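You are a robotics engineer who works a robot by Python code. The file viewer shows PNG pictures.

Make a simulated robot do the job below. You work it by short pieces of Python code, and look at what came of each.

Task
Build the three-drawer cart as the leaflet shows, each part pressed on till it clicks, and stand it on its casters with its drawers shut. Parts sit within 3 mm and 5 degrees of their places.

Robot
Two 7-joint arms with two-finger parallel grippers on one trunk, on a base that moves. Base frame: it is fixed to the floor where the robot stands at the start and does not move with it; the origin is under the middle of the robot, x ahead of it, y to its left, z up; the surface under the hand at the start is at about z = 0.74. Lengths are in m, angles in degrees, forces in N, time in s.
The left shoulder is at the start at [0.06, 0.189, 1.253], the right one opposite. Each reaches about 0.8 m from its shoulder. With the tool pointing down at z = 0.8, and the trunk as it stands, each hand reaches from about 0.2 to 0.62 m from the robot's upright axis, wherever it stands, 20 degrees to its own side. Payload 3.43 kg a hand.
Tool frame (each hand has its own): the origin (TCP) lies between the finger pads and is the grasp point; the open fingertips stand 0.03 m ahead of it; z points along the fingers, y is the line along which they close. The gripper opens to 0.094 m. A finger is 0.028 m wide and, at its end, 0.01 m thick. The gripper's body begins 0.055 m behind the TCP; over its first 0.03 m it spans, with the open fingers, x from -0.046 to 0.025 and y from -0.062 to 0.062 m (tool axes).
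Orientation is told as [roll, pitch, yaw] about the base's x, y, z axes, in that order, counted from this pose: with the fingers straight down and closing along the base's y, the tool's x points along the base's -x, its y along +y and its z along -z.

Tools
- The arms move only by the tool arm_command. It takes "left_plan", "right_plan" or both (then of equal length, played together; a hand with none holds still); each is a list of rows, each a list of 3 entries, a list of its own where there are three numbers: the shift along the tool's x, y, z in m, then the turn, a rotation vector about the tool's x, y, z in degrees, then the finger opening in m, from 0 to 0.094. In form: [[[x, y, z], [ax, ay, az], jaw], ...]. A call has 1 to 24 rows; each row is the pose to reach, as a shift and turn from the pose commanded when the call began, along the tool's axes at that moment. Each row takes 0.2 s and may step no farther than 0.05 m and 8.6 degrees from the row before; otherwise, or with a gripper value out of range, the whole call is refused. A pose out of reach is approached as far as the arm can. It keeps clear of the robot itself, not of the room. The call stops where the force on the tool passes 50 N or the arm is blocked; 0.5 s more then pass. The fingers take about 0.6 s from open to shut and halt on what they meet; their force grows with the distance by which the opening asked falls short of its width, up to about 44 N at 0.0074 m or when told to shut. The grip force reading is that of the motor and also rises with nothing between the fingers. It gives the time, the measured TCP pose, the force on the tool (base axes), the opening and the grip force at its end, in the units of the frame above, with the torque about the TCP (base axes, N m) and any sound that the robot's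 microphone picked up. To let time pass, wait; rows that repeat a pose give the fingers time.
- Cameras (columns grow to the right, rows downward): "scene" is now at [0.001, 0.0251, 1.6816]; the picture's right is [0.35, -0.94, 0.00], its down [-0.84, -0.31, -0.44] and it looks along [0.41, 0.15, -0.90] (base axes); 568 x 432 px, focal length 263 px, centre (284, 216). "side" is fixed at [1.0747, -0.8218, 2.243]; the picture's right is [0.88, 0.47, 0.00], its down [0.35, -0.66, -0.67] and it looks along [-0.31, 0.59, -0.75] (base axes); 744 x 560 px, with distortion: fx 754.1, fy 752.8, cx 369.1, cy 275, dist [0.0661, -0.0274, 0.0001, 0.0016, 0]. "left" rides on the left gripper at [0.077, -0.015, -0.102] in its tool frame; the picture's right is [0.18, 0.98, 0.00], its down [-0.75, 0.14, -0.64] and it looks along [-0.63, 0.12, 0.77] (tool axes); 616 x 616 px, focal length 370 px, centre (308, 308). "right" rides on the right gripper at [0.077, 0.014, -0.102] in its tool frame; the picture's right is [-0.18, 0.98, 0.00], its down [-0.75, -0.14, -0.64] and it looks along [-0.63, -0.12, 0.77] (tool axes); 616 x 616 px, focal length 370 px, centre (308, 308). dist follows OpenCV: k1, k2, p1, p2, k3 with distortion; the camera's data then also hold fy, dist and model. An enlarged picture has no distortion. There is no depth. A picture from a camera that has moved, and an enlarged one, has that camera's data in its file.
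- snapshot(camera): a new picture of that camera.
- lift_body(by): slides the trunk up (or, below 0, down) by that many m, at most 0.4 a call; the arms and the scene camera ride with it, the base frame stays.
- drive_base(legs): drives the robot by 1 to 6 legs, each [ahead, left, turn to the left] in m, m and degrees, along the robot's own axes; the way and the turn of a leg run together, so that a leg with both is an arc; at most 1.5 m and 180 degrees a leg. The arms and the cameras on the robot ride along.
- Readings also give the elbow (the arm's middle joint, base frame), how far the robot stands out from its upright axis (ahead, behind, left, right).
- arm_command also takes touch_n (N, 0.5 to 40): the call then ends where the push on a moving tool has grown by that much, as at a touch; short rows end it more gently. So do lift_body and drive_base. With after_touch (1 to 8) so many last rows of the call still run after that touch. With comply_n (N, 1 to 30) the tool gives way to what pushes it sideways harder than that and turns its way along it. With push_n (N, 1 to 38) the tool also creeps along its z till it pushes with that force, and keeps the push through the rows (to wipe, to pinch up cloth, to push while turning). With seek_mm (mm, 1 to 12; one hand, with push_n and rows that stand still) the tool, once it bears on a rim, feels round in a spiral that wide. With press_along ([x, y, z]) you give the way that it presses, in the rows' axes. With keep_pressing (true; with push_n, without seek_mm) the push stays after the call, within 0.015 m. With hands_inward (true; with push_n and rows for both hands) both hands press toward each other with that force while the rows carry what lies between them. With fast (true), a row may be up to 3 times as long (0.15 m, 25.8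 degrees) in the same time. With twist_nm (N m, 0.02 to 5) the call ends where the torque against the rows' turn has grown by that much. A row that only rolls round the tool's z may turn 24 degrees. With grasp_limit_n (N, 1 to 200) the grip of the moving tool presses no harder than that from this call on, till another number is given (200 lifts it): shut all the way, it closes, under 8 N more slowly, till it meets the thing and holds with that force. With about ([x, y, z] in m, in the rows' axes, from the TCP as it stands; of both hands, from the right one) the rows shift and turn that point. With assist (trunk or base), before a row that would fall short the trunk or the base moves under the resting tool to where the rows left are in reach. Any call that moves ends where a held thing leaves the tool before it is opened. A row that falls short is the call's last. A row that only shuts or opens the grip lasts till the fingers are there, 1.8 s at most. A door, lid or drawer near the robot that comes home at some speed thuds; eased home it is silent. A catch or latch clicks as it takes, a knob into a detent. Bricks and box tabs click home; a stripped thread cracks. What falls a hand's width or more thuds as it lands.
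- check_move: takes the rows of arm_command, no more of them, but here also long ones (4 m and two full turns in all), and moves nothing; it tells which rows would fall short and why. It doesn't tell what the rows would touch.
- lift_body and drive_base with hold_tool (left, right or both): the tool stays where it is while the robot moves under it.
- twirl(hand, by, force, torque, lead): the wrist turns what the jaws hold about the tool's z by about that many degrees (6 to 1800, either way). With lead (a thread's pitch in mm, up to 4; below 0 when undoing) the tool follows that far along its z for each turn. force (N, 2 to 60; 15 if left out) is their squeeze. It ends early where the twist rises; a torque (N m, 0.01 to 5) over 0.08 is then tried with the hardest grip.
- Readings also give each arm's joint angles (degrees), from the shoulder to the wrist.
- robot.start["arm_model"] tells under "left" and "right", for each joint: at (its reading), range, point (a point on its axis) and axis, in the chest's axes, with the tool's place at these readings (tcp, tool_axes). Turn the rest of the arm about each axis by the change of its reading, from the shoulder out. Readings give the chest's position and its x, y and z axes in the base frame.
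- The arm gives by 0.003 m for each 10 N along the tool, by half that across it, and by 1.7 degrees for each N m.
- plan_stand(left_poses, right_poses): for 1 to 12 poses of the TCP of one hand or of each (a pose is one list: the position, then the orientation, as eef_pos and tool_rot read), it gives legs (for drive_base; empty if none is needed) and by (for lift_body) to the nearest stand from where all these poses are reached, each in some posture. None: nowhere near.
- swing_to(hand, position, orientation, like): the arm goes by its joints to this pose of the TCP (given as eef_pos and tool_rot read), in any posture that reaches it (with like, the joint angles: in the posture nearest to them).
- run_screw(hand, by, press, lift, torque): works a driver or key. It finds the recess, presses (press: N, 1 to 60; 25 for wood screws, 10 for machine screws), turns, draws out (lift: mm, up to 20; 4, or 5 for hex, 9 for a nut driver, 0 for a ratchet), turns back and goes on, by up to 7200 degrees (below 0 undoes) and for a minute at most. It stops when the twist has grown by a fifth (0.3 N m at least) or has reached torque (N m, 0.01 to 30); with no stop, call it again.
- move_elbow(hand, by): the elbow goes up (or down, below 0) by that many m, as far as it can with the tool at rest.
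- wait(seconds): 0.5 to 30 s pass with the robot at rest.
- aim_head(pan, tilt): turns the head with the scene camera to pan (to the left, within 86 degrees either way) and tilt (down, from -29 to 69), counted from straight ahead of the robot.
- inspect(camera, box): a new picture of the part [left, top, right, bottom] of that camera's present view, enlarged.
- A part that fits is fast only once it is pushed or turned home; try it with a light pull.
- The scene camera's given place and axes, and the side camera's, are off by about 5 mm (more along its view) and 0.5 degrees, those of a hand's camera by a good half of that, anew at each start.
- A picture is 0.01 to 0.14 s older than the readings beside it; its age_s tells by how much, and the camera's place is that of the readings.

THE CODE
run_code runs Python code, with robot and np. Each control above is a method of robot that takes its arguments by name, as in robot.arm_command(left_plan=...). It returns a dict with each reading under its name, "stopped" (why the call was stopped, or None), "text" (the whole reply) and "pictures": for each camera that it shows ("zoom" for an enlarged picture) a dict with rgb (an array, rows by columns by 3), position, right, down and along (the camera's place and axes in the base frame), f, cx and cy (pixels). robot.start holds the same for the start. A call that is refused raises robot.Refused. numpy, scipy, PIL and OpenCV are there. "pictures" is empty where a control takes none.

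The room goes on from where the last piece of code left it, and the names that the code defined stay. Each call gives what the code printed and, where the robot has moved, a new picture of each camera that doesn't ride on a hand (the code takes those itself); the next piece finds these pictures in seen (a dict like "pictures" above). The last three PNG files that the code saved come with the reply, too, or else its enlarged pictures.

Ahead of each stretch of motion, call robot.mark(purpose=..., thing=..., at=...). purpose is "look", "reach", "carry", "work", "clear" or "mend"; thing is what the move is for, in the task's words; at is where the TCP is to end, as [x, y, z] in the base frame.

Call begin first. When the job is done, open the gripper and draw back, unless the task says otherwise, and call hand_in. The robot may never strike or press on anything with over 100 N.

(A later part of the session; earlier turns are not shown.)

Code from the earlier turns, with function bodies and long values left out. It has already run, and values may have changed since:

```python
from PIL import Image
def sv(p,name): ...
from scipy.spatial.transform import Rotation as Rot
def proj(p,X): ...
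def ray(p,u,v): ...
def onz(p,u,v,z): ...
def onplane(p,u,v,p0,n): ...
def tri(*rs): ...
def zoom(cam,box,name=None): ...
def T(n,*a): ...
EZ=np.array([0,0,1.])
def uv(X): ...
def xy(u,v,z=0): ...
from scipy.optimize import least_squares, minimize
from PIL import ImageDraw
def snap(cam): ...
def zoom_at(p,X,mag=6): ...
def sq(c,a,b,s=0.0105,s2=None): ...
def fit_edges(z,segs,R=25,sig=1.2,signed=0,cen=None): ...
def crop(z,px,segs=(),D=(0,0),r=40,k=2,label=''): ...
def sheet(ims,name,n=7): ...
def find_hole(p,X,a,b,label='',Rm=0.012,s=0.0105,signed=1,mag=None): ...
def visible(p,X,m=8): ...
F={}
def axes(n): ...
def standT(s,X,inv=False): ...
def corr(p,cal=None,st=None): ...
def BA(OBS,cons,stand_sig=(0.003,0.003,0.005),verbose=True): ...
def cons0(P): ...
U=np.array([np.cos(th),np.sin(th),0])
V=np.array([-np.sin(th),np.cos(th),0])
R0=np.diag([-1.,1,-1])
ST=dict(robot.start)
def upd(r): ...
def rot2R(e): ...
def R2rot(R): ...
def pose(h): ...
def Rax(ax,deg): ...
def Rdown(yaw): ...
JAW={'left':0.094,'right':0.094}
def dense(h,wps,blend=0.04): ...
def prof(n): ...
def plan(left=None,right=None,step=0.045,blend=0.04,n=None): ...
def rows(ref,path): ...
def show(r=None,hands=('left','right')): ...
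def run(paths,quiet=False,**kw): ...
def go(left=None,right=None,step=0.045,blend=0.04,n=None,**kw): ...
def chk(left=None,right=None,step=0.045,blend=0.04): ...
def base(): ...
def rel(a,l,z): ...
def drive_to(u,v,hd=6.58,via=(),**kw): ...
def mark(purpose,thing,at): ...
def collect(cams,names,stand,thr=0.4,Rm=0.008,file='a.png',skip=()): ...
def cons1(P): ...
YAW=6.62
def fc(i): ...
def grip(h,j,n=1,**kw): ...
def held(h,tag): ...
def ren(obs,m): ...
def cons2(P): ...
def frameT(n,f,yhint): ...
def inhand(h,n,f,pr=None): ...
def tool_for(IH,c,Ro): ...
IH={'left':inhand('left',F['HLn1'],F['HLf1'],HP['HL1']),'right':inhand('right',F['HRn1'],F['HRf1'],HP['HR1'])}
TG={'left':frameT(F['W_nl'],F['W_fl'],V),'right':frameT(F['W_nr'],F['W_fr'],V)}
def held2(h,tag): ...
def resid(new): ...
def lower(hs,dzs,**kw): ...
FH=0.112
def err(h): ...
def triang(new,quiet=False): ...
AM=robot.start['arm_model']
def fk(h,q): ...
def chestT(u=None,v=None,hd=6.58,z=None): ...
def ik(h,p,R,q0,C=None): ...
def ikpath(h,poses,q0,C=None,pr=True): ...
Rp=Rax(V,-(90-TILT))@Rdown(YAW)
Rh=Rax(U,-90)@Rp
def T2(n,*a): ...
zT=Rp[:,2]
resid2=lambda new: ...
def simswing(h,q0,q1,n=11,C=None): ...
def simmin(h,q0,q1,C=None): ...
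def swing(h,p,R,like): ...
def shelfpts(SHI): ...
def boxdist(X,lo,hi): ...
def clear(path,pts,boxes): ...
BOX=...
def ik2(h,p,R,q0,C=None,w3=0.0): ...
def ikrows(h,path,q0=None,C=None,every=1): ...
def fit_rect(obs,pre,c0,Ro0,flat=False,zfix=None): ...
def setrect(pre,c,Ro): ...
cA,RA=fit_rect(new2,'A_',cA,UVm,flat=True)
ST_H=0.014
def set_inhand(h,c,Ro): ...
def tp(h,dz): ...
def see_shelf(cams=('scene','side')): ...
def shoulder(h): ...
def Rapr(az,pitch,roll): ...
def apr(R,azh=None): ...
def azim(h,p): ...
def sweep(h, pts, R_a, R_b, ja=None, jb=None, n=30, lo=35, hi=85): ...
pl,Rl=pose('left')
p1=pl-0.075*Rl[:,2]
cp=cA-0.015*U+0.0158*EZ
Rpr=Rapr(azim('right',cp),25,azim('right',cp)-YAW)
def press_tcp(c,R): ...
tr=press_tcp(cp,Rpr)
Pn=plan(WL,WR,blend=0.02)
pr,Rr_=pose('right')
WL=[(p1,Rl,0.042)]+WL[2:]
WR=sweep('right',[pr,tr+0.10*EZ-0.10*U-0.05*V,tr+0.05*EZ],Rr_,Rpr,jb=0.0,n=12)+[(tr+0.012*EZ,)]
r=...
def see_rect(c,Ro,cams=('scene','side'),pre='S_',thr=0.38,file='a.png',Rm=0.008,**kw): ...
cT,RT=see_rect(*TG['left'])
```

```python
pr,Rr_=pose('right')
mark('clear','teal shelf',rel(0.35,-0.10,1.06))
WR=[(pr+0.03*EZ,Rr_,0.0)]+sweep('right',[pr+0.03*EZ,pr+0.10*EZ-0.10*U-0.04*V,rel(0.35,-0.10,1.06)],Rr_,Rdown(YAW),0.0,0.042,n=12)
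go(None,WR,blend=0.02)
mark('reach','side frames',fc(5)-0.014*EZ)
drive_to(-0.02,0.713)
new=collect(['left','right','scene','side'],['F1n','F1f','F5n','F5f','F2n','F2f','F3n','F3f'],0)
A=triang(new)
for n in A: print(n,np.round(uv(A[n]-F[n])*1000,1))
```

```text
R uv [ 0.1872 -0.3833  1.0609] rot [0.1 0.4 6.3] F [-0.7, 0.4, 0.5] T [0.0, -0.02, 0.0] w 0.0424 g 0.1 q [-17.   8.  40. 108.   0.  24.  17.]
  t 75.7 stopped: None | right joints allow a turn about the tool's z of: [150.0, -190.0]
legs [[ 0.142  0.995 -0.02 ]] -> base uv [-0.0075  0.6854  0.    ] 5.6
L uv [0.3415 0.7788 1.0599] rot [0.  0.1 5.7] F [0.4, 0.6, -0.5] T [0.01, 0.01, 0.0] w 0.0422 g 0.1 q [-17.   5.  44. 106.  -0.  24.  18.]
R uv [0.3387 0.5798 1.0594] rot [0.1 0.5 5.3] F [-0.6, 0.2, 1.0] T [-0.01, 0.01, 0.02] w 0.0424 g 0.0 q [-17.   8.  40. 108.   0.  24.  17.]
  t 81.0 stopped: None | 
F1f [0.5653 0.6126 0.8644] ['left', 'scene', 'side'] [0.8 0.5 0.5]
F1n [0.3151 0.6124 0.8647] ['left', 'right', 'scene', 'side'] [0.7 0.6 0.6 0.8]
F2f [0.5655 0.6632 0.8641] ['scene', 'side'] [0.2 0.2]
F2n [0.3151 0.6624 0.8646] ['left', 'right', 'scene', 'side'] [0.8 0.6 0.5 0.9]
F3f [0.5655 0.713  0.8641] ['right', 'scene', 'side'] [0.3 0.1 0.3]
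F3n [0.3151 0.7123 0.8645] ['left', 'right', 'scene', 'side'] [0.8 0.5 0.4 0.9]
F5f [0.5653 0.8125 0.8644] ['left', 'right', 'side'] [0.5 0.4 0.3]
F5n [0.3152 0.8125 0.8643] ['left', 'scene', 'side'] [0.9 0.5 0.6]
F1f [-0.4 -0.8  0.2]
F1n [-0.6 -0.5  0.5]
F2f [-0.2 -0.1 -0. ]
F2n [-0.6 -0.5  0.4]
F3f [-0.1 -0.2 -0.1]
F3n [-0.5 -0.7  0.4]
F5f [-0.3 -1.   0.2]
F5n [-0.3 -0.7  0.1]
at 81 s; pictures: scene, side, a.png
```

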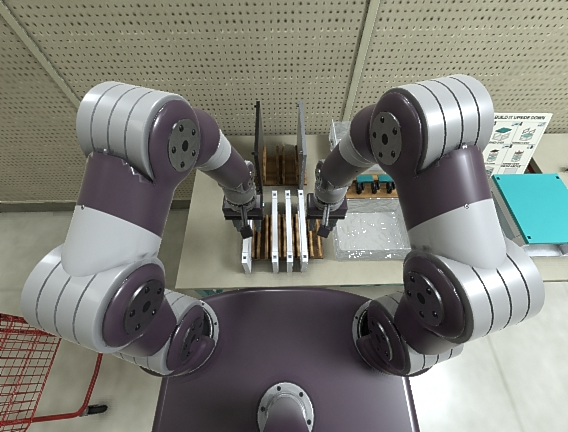

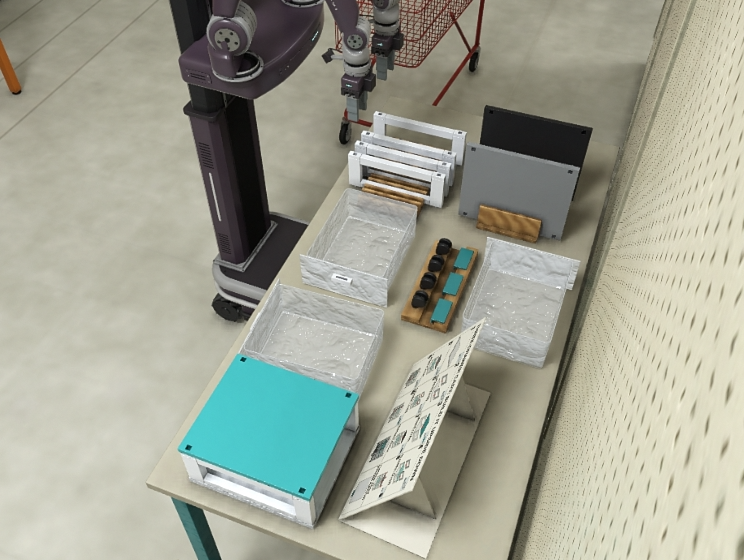

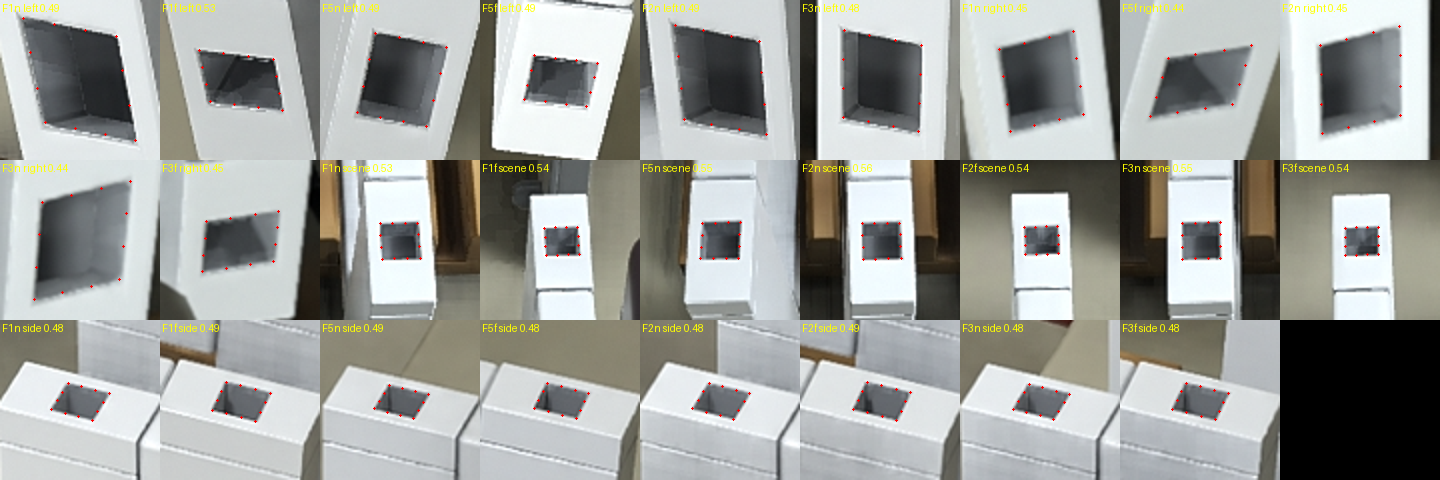

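```python
gl=fc(5)-0.014*EZ; gr=fc(1)-0.014*EZ
r=go([(gl+0.09*EZ,Rdown(YAW)),(gl,)],[(gr+0.09*EZ,Rdown(YAW)),(gr,)],step=0.04,blend=0.03)
assert not r['stopped']
grip(['left','right'],0.0)
for h,i in(('left',5),('right',1)):
    assert 0.018<ST[h+'_width']<0.025
    IH[h]=inhand(h,F['F%dn'%i],F['F%df'%i]); print(IH[h][0])
mark('carry','side frames',xy(0.485,-0.146,0.978))
r=go([(gl+0.09*EZ,),(rel(0.43,0.115,1.05),Rdown(base()[1]))],[(gr+0.09*EZ,),(rel(0.43,-0.115,1.05),Rdown(base()[1]))],step=0.04,blend=0.03)
assert not r['stopped']
drive_to(-0.01,-0.268)
def see_frame(h,cams=('scene','side'),file='a.png'):
    tag='HL' if h=='left' else 'HR'; held2(h,tag)
    new=collect(cams,[tag+'n',tag+'f'],0,file=file); p,R=pose(h); c0,R0_=IH[h]
    def f(x):
        c=p+R@(c0+x[:3]); Ro=R@Rot.from_rotvec([0,x[3],x[4]]).as_matrix()@R0_; r=[]
        for o in new:
            q=corr(o['pic']); X=c+Ro[:,0]*(0.125 if o['name'][-1]=='n' else -0.125); r+=list((proj(q,X)[0]-o['px'])/q['f']*np.linalg.norm(X-q['position'])/0.0003)
        return np.r_[r,x/np.array([.002,.0007,.0015,.01,.003])]
    s=least_squares(f,np.zeros(5),x_scale=1e-3); IH[h]=(c0+s.x[:3],Rot.from_rotvec([0,s.x[3],s.x[4]]).as_matrix()@R0_)
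    print(h,'in-hand change mm',np.round(s.x[:3]*1000,1),'deg',np.round(s.x[3:]*57.3,2),'n',len(new),'res',np.abs(s.fun[:-5]).max().round(1))
see_frame('left');see_frame('right',file='b.png')
cT,RT=see_rect(cT,RT,cams=('scene','side','left','right'),file='c.png',flat=True)
```

```text
L uv [0.4391 0.8163 0.8483] rot [0.  0.  6.7] F [0.0, -0.5, 0.0] T [-0.01, 0.0, -0.01] w 0.0422 g 0.0 q [-8. 53. 43. 68.  0. 15.  9.]
R uv [0.4422 0.6117 0.8494] rot [ 0.  -0.2  6.6] F [-0.5, 0.4, 0.0] T [0.0, 0.0, -0.04] w 0.0424 g 0.1 q [-18.  58.  37.  67.  -0.  18.  16.]
  t 83.4 stopped: None | left joints allow a turn about the tool's z of: [180.0, -160.0] | right joints allow a turn about the tool's z of: [150.0, -180.0]
L uv [0.4393 0.816  0.8482] rot [-0.1  0.   6.7] F [0.7, -1.1, 0.1] T [-0.08, -0.01, -0.01] w 0.0215 g 44.0 q [-7. 53. 43. 68.  0. 15.  8.]
R uv [0.4422 0.6118 0.8495] rot [ 0.  -0.1  6.6] F [0.5, 0.5, 0.1] T [-0.03, -0.04, -0.04] w 0.0217 g 43.7 q [-18.  58.  37.  67.  -0.  18.  17.]
  t 83.9 stopped: None | left joints allow a turn about the tool's z of: [180.0, -160.0] | right joints allow a turn about the tool's z of: [150.0, -180.0]
[-0.0013 -0.0027 -0.016 ]
[ 0.0015  0.0014 -0.0147]
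L uv [0.4273 0.7919 1.0546] rot [-0.1  0.   5.3] F [0.8, -0.4, -0.6] T [0.0, 0.01, 0.02] w 0.0215 g 43.7 q [-11.  19.  39.  90.   0.  32.  11.]
R uv [0.4194 0.5633 1.052 ] rot [-0.1 -0.2  5.6] F [0.0, -0.4, -0.6] T [0.02, 0.02, -0.02] w 0.0216 g 44.1 q [-12.  20.  35.  93.  -0.  31.  11.]
  t 85.9 stopped: None | left joints allow a turn about the tool's z of: [180.0, -160.0] | right joints allow a turn about the tool's z of: [160.0, -180.0]
legs [[ 0.006 -0.953  0.98 ]] -> base uv [-0.0162 -0.2458  0.    ] 6.9
L uv [ 0.4214 -0.1296  1.0524] rot [0.2 0.  6.7] F [-0.5, 0.6, -0.7] T [-0.02, 0.03, -0.02] w 0.0215 g 44.1 q [-12.  19.  39.  90.  -0.  32.  12.]
R uv [ 0.4184 -0.3581  1.0523] rot [-0.2 -0.1  6.9] F [0.3, 0.7, 0.4] T [-0.02, 0.03, 0.04] w 0.0216 g 43.7 q [-12.  20.  35.  93.  -0.  31.  12.]
  t 90.9 stopped: None | 
left in-hand change mm [ 0.3  1.5 -0. ] deg [-0.19  0.14] n 3 res 0.9
right in-hand change mm [-0.5 -1.9 -0.2] deg [ 0.14 -0.07] n 3 res 0.6
S_fl [ 0.6104 -0.1474  0.8809] ['side', 'right'] [0.3 0.3]
S_fr [ 0.6091 -0.3769  0.8805] ['side', 'left'] [0.2 0.2]
S_nl [ 0.3601 -0.1458  0.8807] ['scene', 'side', 'left'] [0.4 0.4 0.7]
S_ centre [ 0.4848 -0.2614  0.8805] rot [ 0.    0.   -0.28] n 9 max res mm 1.32
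at 91 s; pictures: scene, side, a.png, b.png, c.png
```

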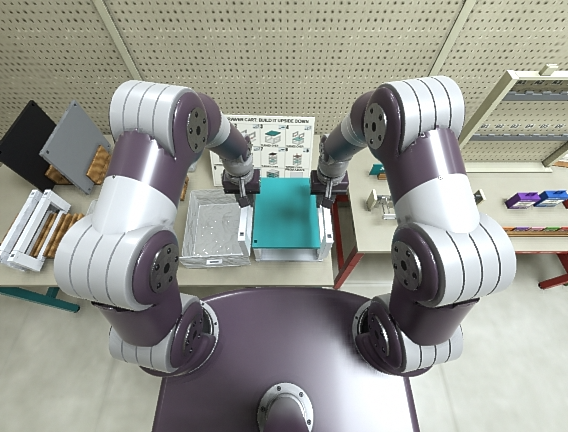

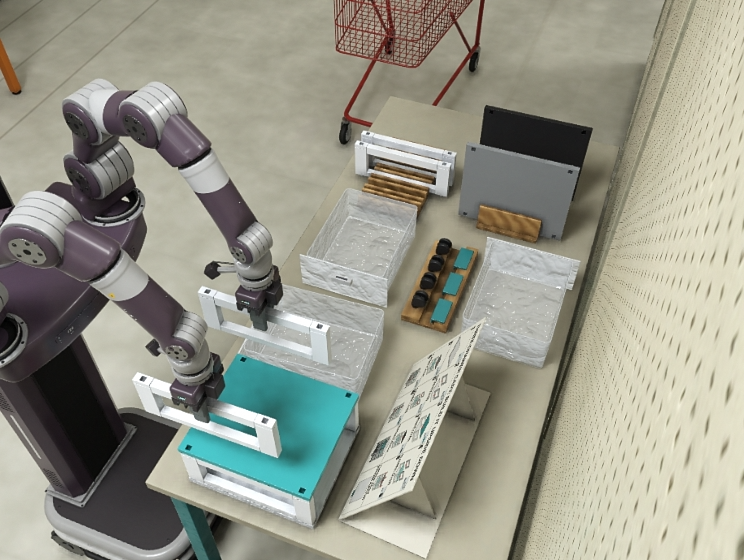

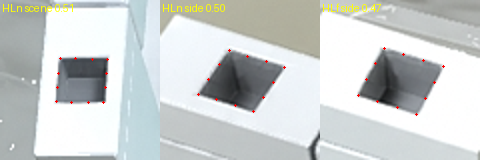

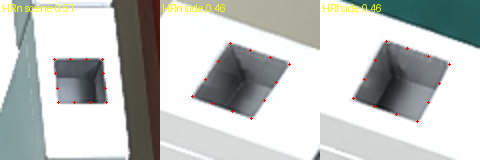

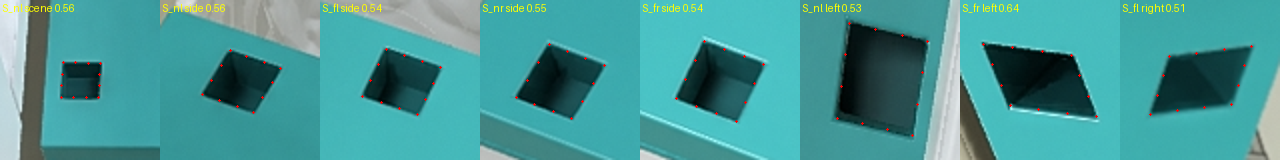

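```python
see_frame('left');see_frame('right',file='b.png')
def frame_targets(c,Ro):
    setrect('S_',c,Ro)
    for h,k in(('left','l'),('right','r')):
        c_,R_=frameT(F['S_n'+k],F['S_f'+k],V); TG[h]=(c_+FH*EZ,R_)
frame_targets(cT,RT)
mark('carry','side frames',tp('left',0)[0])
r=go([tp('left',0.05),tp('left',0.017)],[tp('right',0.05),tp('right',0.017)],step=0.03,blend=0.02)
see_frame('left');see_frame('right',file='b.png')
err('left');err('right')
def press_frame(h):
    mark('work','side frame',tp(h,0)[0])
    r=lower([h],[0.013,0.009,0.005,0.001,-0.003,-0.007,-0.011],touch_n=22); err(h); return r
e,a=err('right')
assert np.abs(e[:2]).max()<3
r=press_frame('right')
new=collect(['side','scene'],['S_nl','S_fl'],0,file='c.png',thr=0.36); resid(new)
```

```text
left in-hand change mm [0.  0.1 0.1] deg [-0.01  0.01] n 3 res 0.3
right in-hand change mm [-0.1 -0.2 -0.2] deg [-0.08  0.03] n 3 res 0.3
L uv [ 0.4857 -0.1452  0.9924] rot [ 0.3 -0.1  6.7] F [0.1, 0.8, -0.8] T [0.0, 0.0, 0.01] w 0.0215 g 44.1 q [-12.  39.  34.  72.  -0.  35.  12.]
R uv [ 0.4848 -0.3768  0.9952] rot [-0.1 -0.2  6.5] F [-0.8, -0.1, -0.3] T [0.03, 0.01, -0.01] w 0.0216 g 45.0 q [-8. 38. 32. 77. -0. 33.  8.]
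  t 92.6 stopped: None | left joints allow a turn about the tool's z of: [180.0, -160.0] | right joints allow a turn about the tool's z of: [160.0, -180.0]
left in-hand change mm [-0.2  0.3 -0.1] deg [ 0.08 -0.  ] n 3 res 0.2
right in-hand change mm [0.7 0.8 0.3] deg [-0.08  0.09] n 3 res 0.3
left err mm [ 1.6  0.5 15.9] deg [ 0.3  -0.24  0.22]
right err mm [-1.1 -0.3 17.5] deg [-0.1  -0.13  0.22]
right err mm [-1.1 -0.3 17.5] deg [-0.1  -0.13  0.22]
R uv [ 0.4882 -0.376   0.9777] rot [-0.2  0.   6.5] F [2.1, 0.7, 2.5] T [0.08, 0.12, 0.17] w 0.0216 g 44.2 q [-8. 42. 32. 74. -1. 32.  8.]
  t 94.7 stopped: stopped in row 7 (right hand): the force on the tool changed by as much as was asked; the commanded pose now lies on the row's line, as far along as the tool got | right joints allow a turn about the tool's z of: [160.0, -180.0] | heard: snap | stopped in row 7 (right hand): the force on the tool changed by as much as was asked; the commanded pose now lies on the row's line, as far along as the tool got
right err mm [2.3 0.5 0. ] deg [-0.2   0.07  0.22]
at 95 s; pictures: scene, side, a.png, b.png
```

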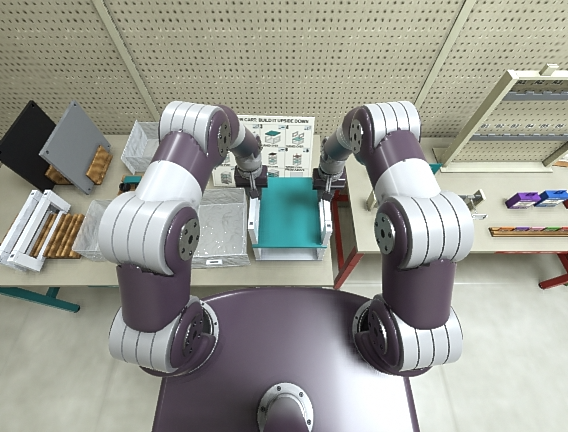

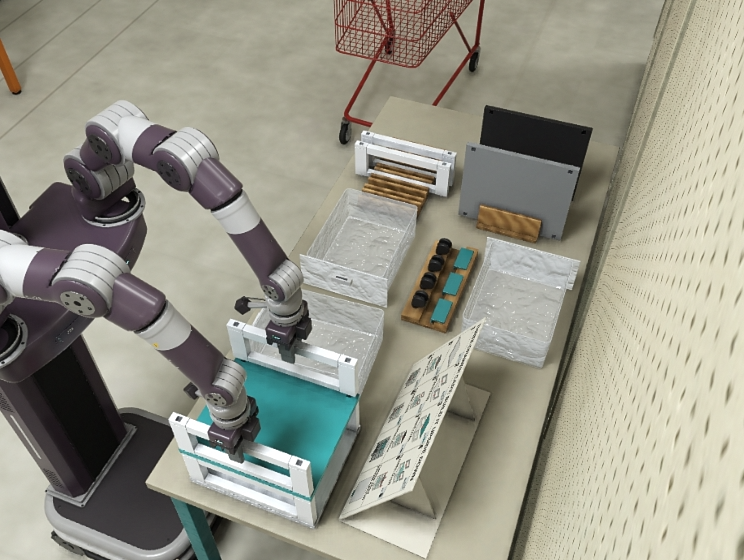

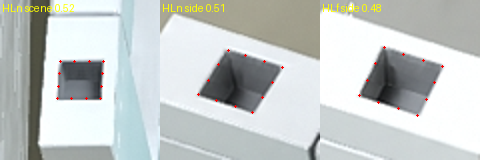

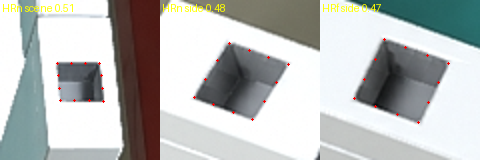

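```python
def after_right(cprev,Rprev):
    held2('right','HR'); new=collect(['side','scene'],['HRn','HRf'],0,file='c.png')
    z=TG['right'][0][2]; X={}
    for n in('HRn','HRf'): X[n]=np.mean([onz(corr(o['pic']),*o['px'],z) for o in new if o['name']==n],0)
    triang(new)
    ex=(X['HRf']-X['HRn']); ex/=np.linalg.norm(ex); ey=np.cross(EZ,ex); Ro=np.stack([ex,ey,EZ],1)
    c=(X['HRn']+X['HRf'])/2+0.115*ey-FH*EZ; print('assembly shift mm',np.round(uv(c-cprev)*1000,1),'yaw',np.round(Rot.from_matrix(Ro@Rprev.T).as_rotvec()[2]*57.3,2))
    frame_targets(c,Ro); return c,Ro
cT,RT=after_right(cT,RT)
e,a=err('left'); assert np.abs(e[:2]).max()<3.5
r=press_frame('left')
zoom('side',[160,310,380,535],'b.png');
```

```text
HRn [ 0.3617 -0.3758  0.9926] ['side', 'scene'] [0.1 0.1]
assembly shift mm [ 2.1  0.5 -0. ] yaw 0.21
left err mm [ 0.  -0.3 15.7] deg [ 0.3  -0.24  0.  ]
L uv [ 0.4857 -0.1469  0.9763] rot [0.2 0.1 6.4] F [1.3, 0.8, 0.5] T [-0.03, 0.03, 0.01] w 0.0214 g 43.5 q [-12.  41.  34.  71.  -0.  34.  12.]
  t 96.8 stopped: stopped in row 7 (left hand): the force on the tool changed by as much as was asked; the commanded pose now lies on the row's line, as far along as the tool got | left joints allow a turn about the tool's z of: [180.0, -160.0] | heard: snap | stopped in row 7 (left hand): the force on the tool changed by as much as was asked; the commanded pose now lies on the row's line, as far along as the tool got
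left err mm [-0.  -1.7 -0.2] deg [ 0.2  -0.04 -0.3 ]
at 97 s; pictures: scene, side, c.png, b.png
```

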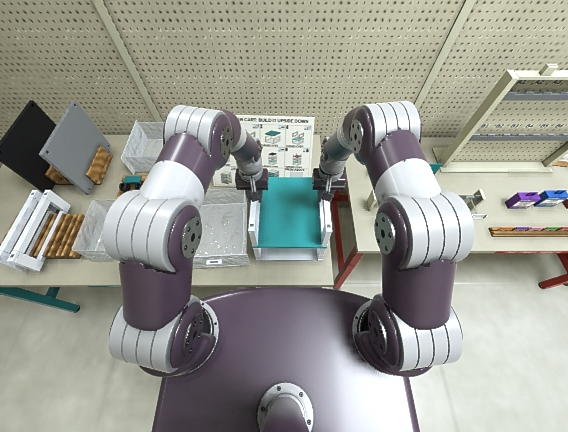

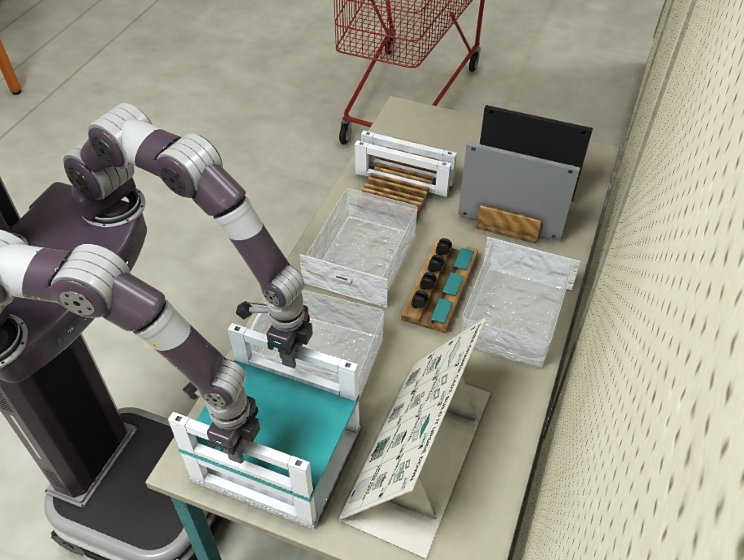

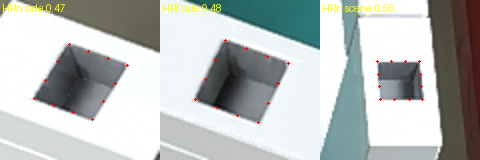

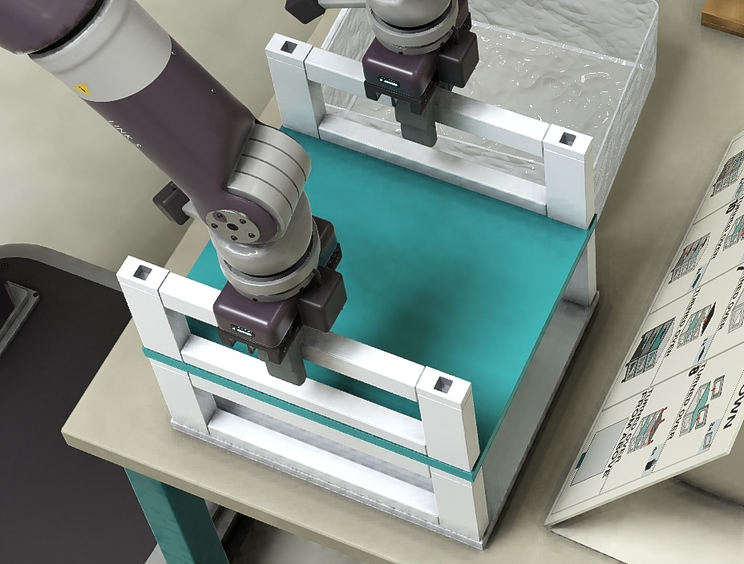

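```python
mark('work','side frames',pose('left')[0])
def pull_test(d=0.005):
    P0={h:pose(h) for h in('left','right')}
    r=run({h:[(P0[h][0]+z*EZ,P0[h][1],0.0) for z in(d*.6,d,d,d)] for h in P0})
    print('mean',ST.get('left_mean force'),ST.get('right_mean force'))
    zoom('side',[160,310,380,535],'b.png')
    return P0
P0=pull_test()
r=run({h:[(P0[h][0]+z*EZ,P0[h][1],0.0) for z in(0.002,0.0)] for h in P0})
```

```text
L uv [ 0.4845 -0.1461  0.9814] rot [0.3 0.  6.7] F [1.4, -1.4, -4.7] T [0.2, -0.02, 0.19] w 0.0214 g 44.8 q [-12.  40.  35.  72.  -1.  34.  12.]
R uv [ 0.4857 -0.3767  0.9793] rot [0.2 0.  6.6] F [-2.5, 0.4, -1.7] T [0.14, 0.02, 0.21] w 0.0216 g 43.7 q [-8. 41. 32. 75.  0. 32.  8.]
  t 97.6 stopped: None | left joints allow a turn about the tool's z of: [180.0, -160.0] | right joints allow a turn about the tool's z of: [160.0, -180.0]
mean [2.02, -0.46, -5.04] [-1.99, 1.06, -2.56]
L uv [ 0.4862 -0.1467  0.9771] rot [-0.1  0.1  6.5] F [1.6, 3.8, -1.6] T [-0.09, -0.15, 0.09] w 0.0214 g 43.7 q [-12.  41.  34.  71.   0.  34.  11.]
R uv [ 0.4878 -0.3764  0.9784] rot [-0.3 -0.1  6.1] F [-1.3, -3.1, -4.6] T [-0.03, -0.21, 0.29] w 0.0216 g 43.8 q [-8. 41. 32. 75. -1. 32.  9.]
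  t 98.4 stopped: None | left joints allow a turn about the tool's z of: [180.0, -160.0] | right joints allow a turn about the tool's z of: [160.0, -180.0]
at 98 s; pictures: scene, side, b.png
```

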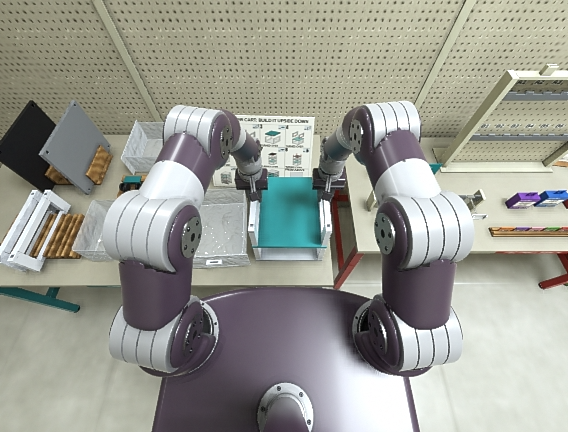

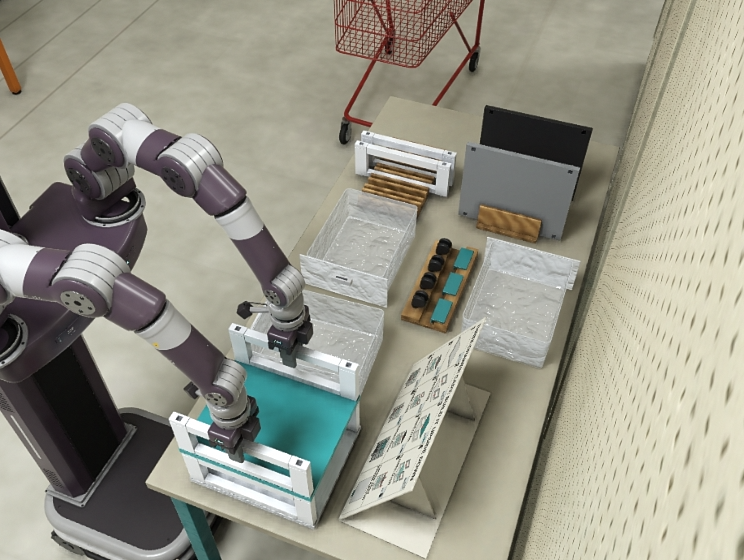

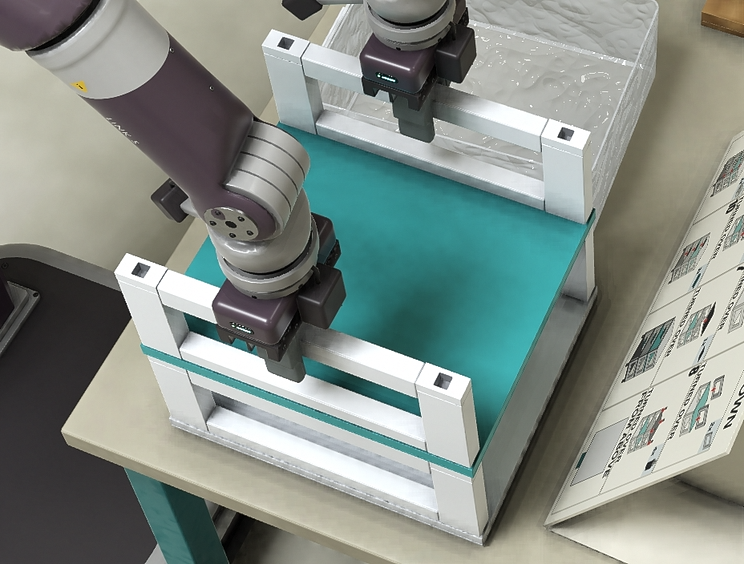

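```python
mark('clear','side frames',rel(0.55,0.189,1.11))
r=run({h:[(P0[h][0]-0.001*EZ,P0[h][1],j) for j in(0.0,0.042,0.042)] for h in P0})
pl,Rl=pose('left');pr,Rr_=pose('right'); hd=base()[1]
Rp_rel=Rapr(hd,65,0)
WL=[(pl+0.075*EZ,Rl,0.042)]+sweep('left',[pl+0.075*EZ,rel(0.49,0.17,1.11),rel(0.55,0.189,1.11)],Rl,Rp_rel,0.042,0.045,lo=50)
WR=[(pr+0.085*EZ,),(rel(0.35,-0.13,1.12),Rdown(hd))]
Pn=plan(WL,WR,blend=0.02); ikrows('left',Pn['left'],every=2); rc=chk(WL,WR,blend=0.02)
assert 'every row' in rc['text']
r=run(Pn)
cA,RA=see_rect(cT+FH*EZ,RT,pre='A_',flat=True)
print(uv(F['G_tn']),uv(F['K_tn']))
```

```text
L uv [ 0.486  -0.146   0.9754] rot [-0.1  0.2  6.5] F [-0.1, -0.2, 0.0] T [-0.01, 0.01, 0.0] w 0.0416 g 0.1 q [-12.  41.  35.  71.   0.  33.  11.]
R uv [ 0.4877 -0.3756  0.9764] rot [-0.3  0.   5.5] F [0.0, 0.5, 1.0] T [0.03, 0.01, 0.0] w 0.0415 g 0.1 q [-8. 42. 32. 74. -1. 32.  9.]
  t 99.3 stopped: None | left joints allow a turn about the tool's z of: [180.0, -160.0] | right joints allow a turn about the tool's z of: [160.0, -180.0]
0 [-11.  40.  34.  71.   0.  35.  11.] 0.0
2 [-10.  28.  34.  79.   0.  35.  10.] 0.0
4 [-7. 13. 41. 92.  0. 14.  8.] 0.0
6 [ -3.   2.  48. 101.  -1.  -7.   6.] 0.0
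8 [ -1.   2.  55. 101.  -0. -28.   3.] 0.0
10 [  1.   7.  60.  94.  -1. -45.   1.] 0.0
11 [  1.   8.  61.  93.  -1. -47.   0.] 0.0
12 rows: every row is in reach
L uv [ 0.533  -0.0557  1.11  ] rot [  0.5 -64.6   6.2] F [0.0, 0.2, 0.0] T [0.02, 0.02, -0.01] w 0.0443 g 0.0 q [  0.  -0.  74.  84.   0. -42.  -0.]
R uv [ 0.333  -0.3738  1.1203] rot [-0.3  0.   6.5] F [0.4, 0.5, 0.0] T [-0.02, -0.01, 0.02] w 0.0415 g 0.1 q [-12.   2.  30. 116.  -1.  32.  13.]
  t 102.7 stopped: None | left joints allow a turn about the tool's z of: [170.0, -170.0] | right joints allow a turn about the tool's z of: [160.0, -180.0]
A_fl [ 0.6129 -0.1468  0.9926] ['scene', 'side'] [0.1 0.1]
A_fr [ 0.6117 -0.3771  0.9927] ['scene', 'side'] [0. 0.]
A_nl [ 0.363  -0.1459  0.9926] ['scene', 'side'] [0. 0.]
A_nr [ 0.3618 -0.3757  0.9926] ['scene', 'side'] [0. 0.]
A_ centre [ 0.4874 -0.2614  0.9926] rot [-0.   -0.   -0.28] n 9 max res mm 0.22
[0.6556 0.5964 0.9927] [0.6555 0.7663 0.993 ]
at 103 s; pictures: scene, side, a.png
```

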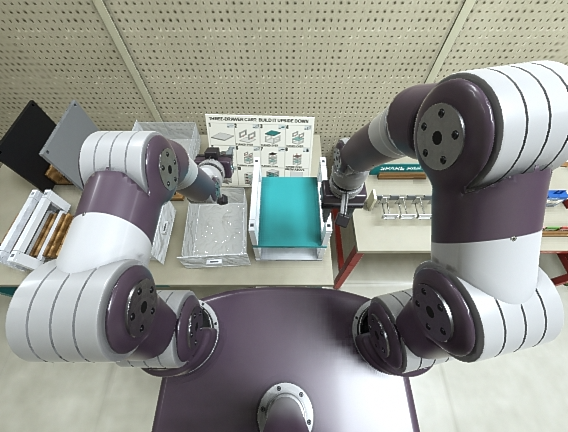

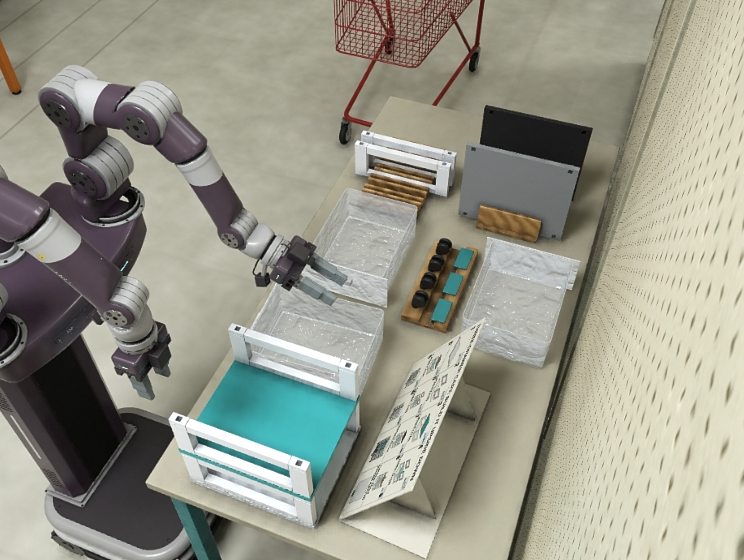

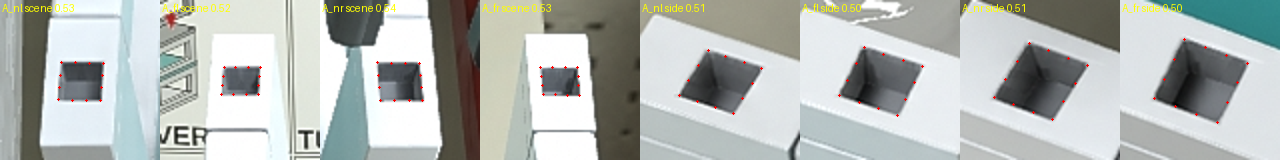

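```python
g=xy(0.6365+0.021,0.6035,0.935)
mark('reach','grey shelf',g)
drive_to(-0.02,0.46)
PL=snap('left');q=corr(PL)
zz=zoom_at(PL,xy(0.6365,0.6035,1.0),4); 
im=Image.fromarray(zz['rgb']); d=ImageDraw.Draw(im)
for X in [xy(0.6365,0.5965,1.0027),xy(0.6365,0.6105,1.0027)]:
    a=proj(corr(zz),X)[0]; d.ellipse([a[0]-2,a[1]-2,a[0]+2,a[1]+2],fill=(255,0,0))
im.save('a.png')
r=go([(g-0.10*zT+0.01*EZ,Rp,0.045),(g-0.05*zT,),(g,)],step=0.035,blend=0.03)
PL=snap('left');sv(PL,'b.png')
```

```text
legs [[-0.002  0.706 -0.32 ]] -> base uv [-0.0141  0.4658  0.    ] 6.5
L uv [0.5303 0.6555 1.1095] rot [  0.1 -64.7   6.5] F [0.5, 1.0, 0.1] T [-0.02, -0.03, 0.0] w 0.0443 g 0.0 q [ -0.  -0.  74.  84.   0. -42.  -0.]
R uv [0.3304 0.3384 1.1204] rot [-0.5  0.   6.6] F [-0.1, 0.1, 0.2] T [-0.04, -0.01, 0.03] w 0.0415 g 0.1 q [-12.   2.  30. 116.  -1.  32.  13.]
  t 106.4 stopped: None | 
L uv [0.6564 0.6022 0.9368] rot [  0.5 -65.1   6.1] F [-1.3, -0.3, -0.1] T [-0.02, 0.03, 0.0] w 0.0443 g 0.2 q [ -7.  60.  54.  38.  11. -37.  -6.]
  t 109.2 stopped: None | left joints allow a turn about the tool's z of: [160.0, -180.0]
at 109 s; pictures: scene, side, a.png, b.png
```

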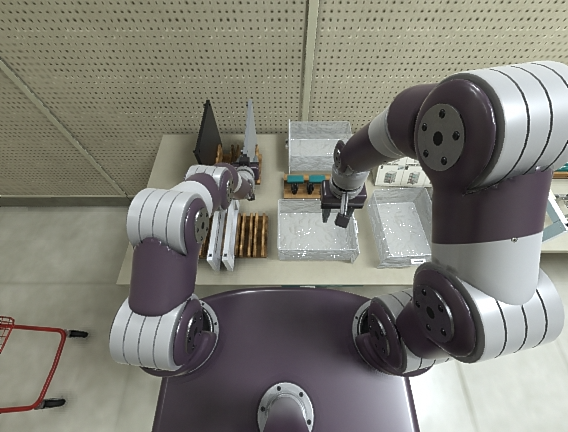

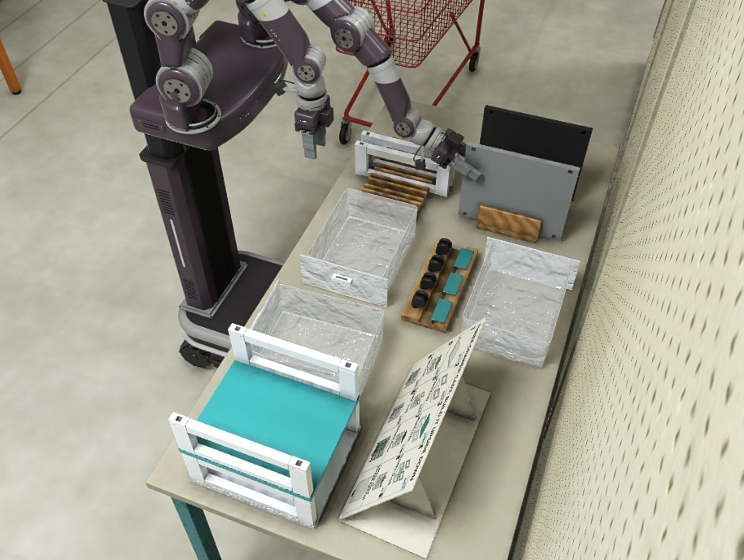

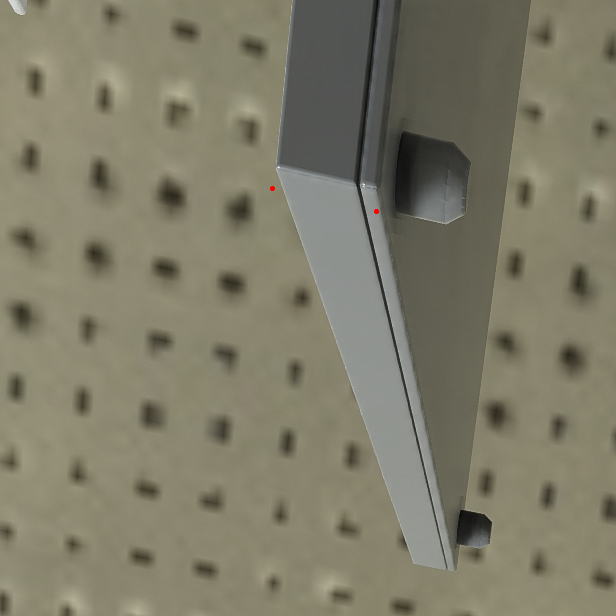

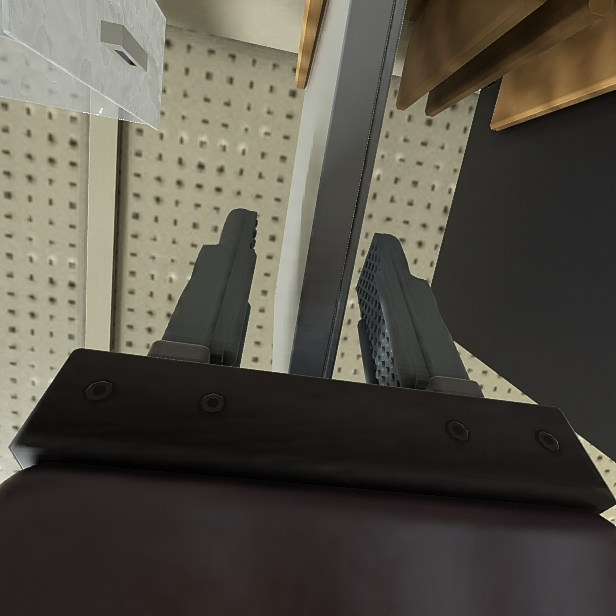

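```python
def take_shelf(key,name,W,zend):
    grip('left',0.0); assert 0.012<ST['left_width']<0.022
    pg,Rg=pose('left')
    SH={'a':F[key+'_tn'],'b':F[key+'_tf'],'c':F[key+'_tn']-0.23*EZ,'d':F[key+'_tf']-0.23*EZ}
    SHI={k:Rg.T@(X-pg) for k,X in SH.items()}
    Pn=plan(W,step=0.04); cl=clear(Pn['left'],shelfpts(SHI),BOX); print(cl)
    rc=chk(W,step=0.04)
    assert min(cl.values())>0.02 and 'every row' in rc['text']
    mark('carry',name,xy(0.365,-0.205,zend))
    r=run(Pn); assert not r['stopped']
    p,R=pose('left'); set_inhand('left',p+R@sum(SHI.values())/4,R@Rh.T@Rax(EZ,YAW))
BOX={'black':([0.6365,0.766,0.74],[0.925,0.795,1.003]),'frames':([0.298,0.65,0.74],[0.585,0.725,0.865]),'drawer3':([0.70,0.2,0.74],[0.98,0.53,0.852])}
W=[(g+0.15*EZ,Rp),(xy(0.58,0.62,1.135),Rax(U,-35)@Rp),(xy(0.51,0.56,1.13),Rh)]
take_shelf('G','grey shelf',W,1.0)
drive_to(-0.16,-0.275)
TG['left']=(cA+ST_H*EZ,RA)
def see_shelf(cams=('scene','side'),Rm=0.008,thr=0.36):
    p,R=pose('left'); c=p+R@IH['left'][0]; Ro=R@IH['left'][1]
    new=collect(cams,setrect('S_',c,Ro),0,Rm=Rm,thr=thr)
    c,Ro=fit_rect(new,'S_',c,Ro); set_inhand('left',c,Ro)
    print('shelf - target mm',np.round(uv(c-TG['left'][0])*1000,1),'deg',np.round(uv(Rot.from_matrix(Ro@TG['left'][1].T).as_rotvec())*57.3,2)); return c,Ro
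see_shelf(Rm=0.014);
```

```text
L uv [0.6565 0.6022 0.9366] rot [  0.4 -65.1   6.2] F [0.5, 0.0, 0.8] T [-0.02, 0.02, -0.05] w 0.0183 g 44.0 q [ -7.  60.  54.  38.  11. -37.  -6.]
  t 110.0 stopped: None | left joints allow a turn about the tool's z of: [160.0, -180.0]
{'black': np.float64(0.169), 'frames': np.float64(0.074), 'drawer3': np.float64(0.066)}
19 rows: every row is in reach
L uv [0.5093 0.5606 1.1284] rot [-89.8   0.3  71.7] F [-0.5, 0.6, -3.0] T [0.13, 0.28, 0.01] w 0.0183 g 44.4 q [ -1.  11.  76.  82. -24. -80.  95.]
  t 114.3 stopped: None | left joints allow a turn about the tool's z of: [270.0, -80.0]
legs [[-0.148 -0.736 -0.22 ]] -> base uv [-0.1766 -0.266   0.    ] 5.2
L uv [ 0.3533 -0.1834  1.1294] rot [-89.7   0.2  69.9] F [-0.3, -0.4, -2.7] T [0.14, 0.31, 0.02] w 0.0183 g 44.1 q [ -1.  11.  76.  82. -24. -79.  95.]
R uv [ 0.1673 -0.4033  1.1188] rot [-0.3  0.   5. ] F [-0.3, 0.6, 0.2] T [0.03, -0.01, -0.02] w 0.0415 g 0.1 q [-12.   1.  30. 116.  -1.  32.  13.]
  t 118.5 stopped: None | 
S_ centre [ 0.4756 -0.2481  1.1346] rot [ 0.09  0.67 -1.64] n 8 max res mm 0.37
shelf - target mm [-11.8  13.3 127.9] deg [ 0.09  0.67 -1.36]
at 118 s; pictures: scene, side, a.png
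```

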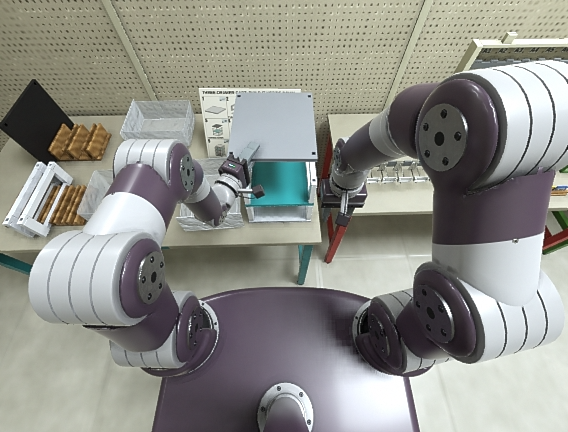

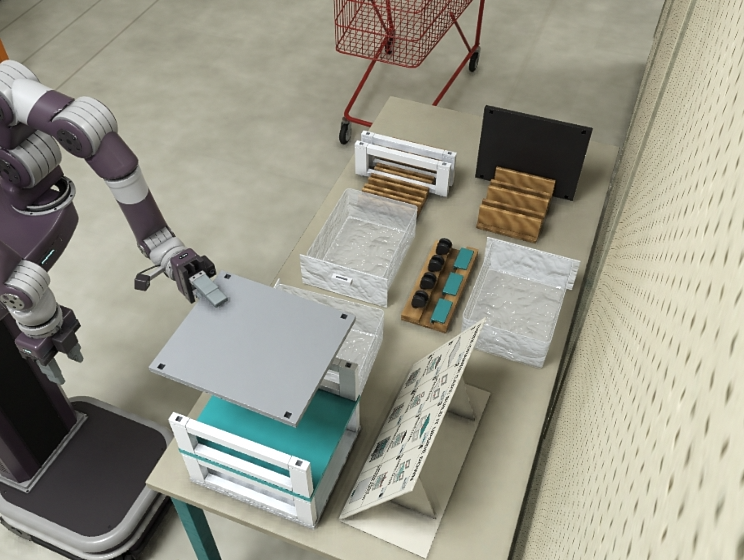

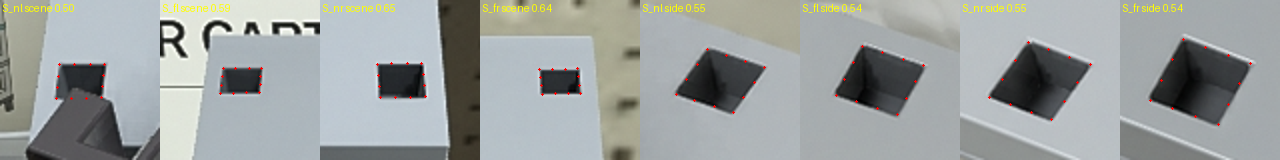

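```python
def seat_shelf(name):
    r=go([tp('left',0.06),tp('left',0.018)],step=0.035); assert not r['stopped']
    c,Ro=see_shelf()
    e=uv(c-TG['left'][0]); assert np.abs(e[:2]).max()<0.004 and e[2]>0.012
    mark('work',name,tp('left',0)[0])
    r=lower(['left'],[0.014,0.011,0.007,0.004,0.001,-0.001],touch_n=4)
    return see_shelf()
cS,RS=seat_shelf('grey shelf')
zoom('side',[150,300,380,520],'b.png');
```

```text
L uv [ 0.3642 -0.2009  1.018 ] rot [-90.4  -0.1  71.3] F [0.4, 0.2, -1.9] T [0.15, 0.31, -0.02] w 0.0183 g 44.1 q [ -5.  40.  75.  60. -18. -86.  91.]
  t 120.6 stopped: None | left joints allow a turn about the tool's z of: [260.0, -80.0]
S_ centre [ 0.4874 -0.262   1.025 ] rot [ 0.16 -0.12 -0.37] n 8 max res mm 0.17
shelf - target mm [ 0.1 -0.6 18.4] deg [ 0.16 -0.12 -0.09]
L uv [ 0.3622 -0.2002  1.0003] rot [-90.7   0.1  71.6] F [0.8, 1.8, -0.7] T [0.04, 0.18, 0.16] w 0.0183 g 44.4 q [ -6.  45.  75.  57. -18. -87.  91.]
  t 122.1 stopped: None | left joints allow a turn about the tool's z of: [260.0, -80.0]
S_ centre [ 0.487  -0.2615  1.0083] rot [-0.21 -0.34 -0.17] n 8 max res mm 0.23
shelf - target mm [-0.3 -0.1  1.6] deg [-0.21 -0.34  0.11]
at 122 s; pictures: scene, side, a.png, b.png
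```

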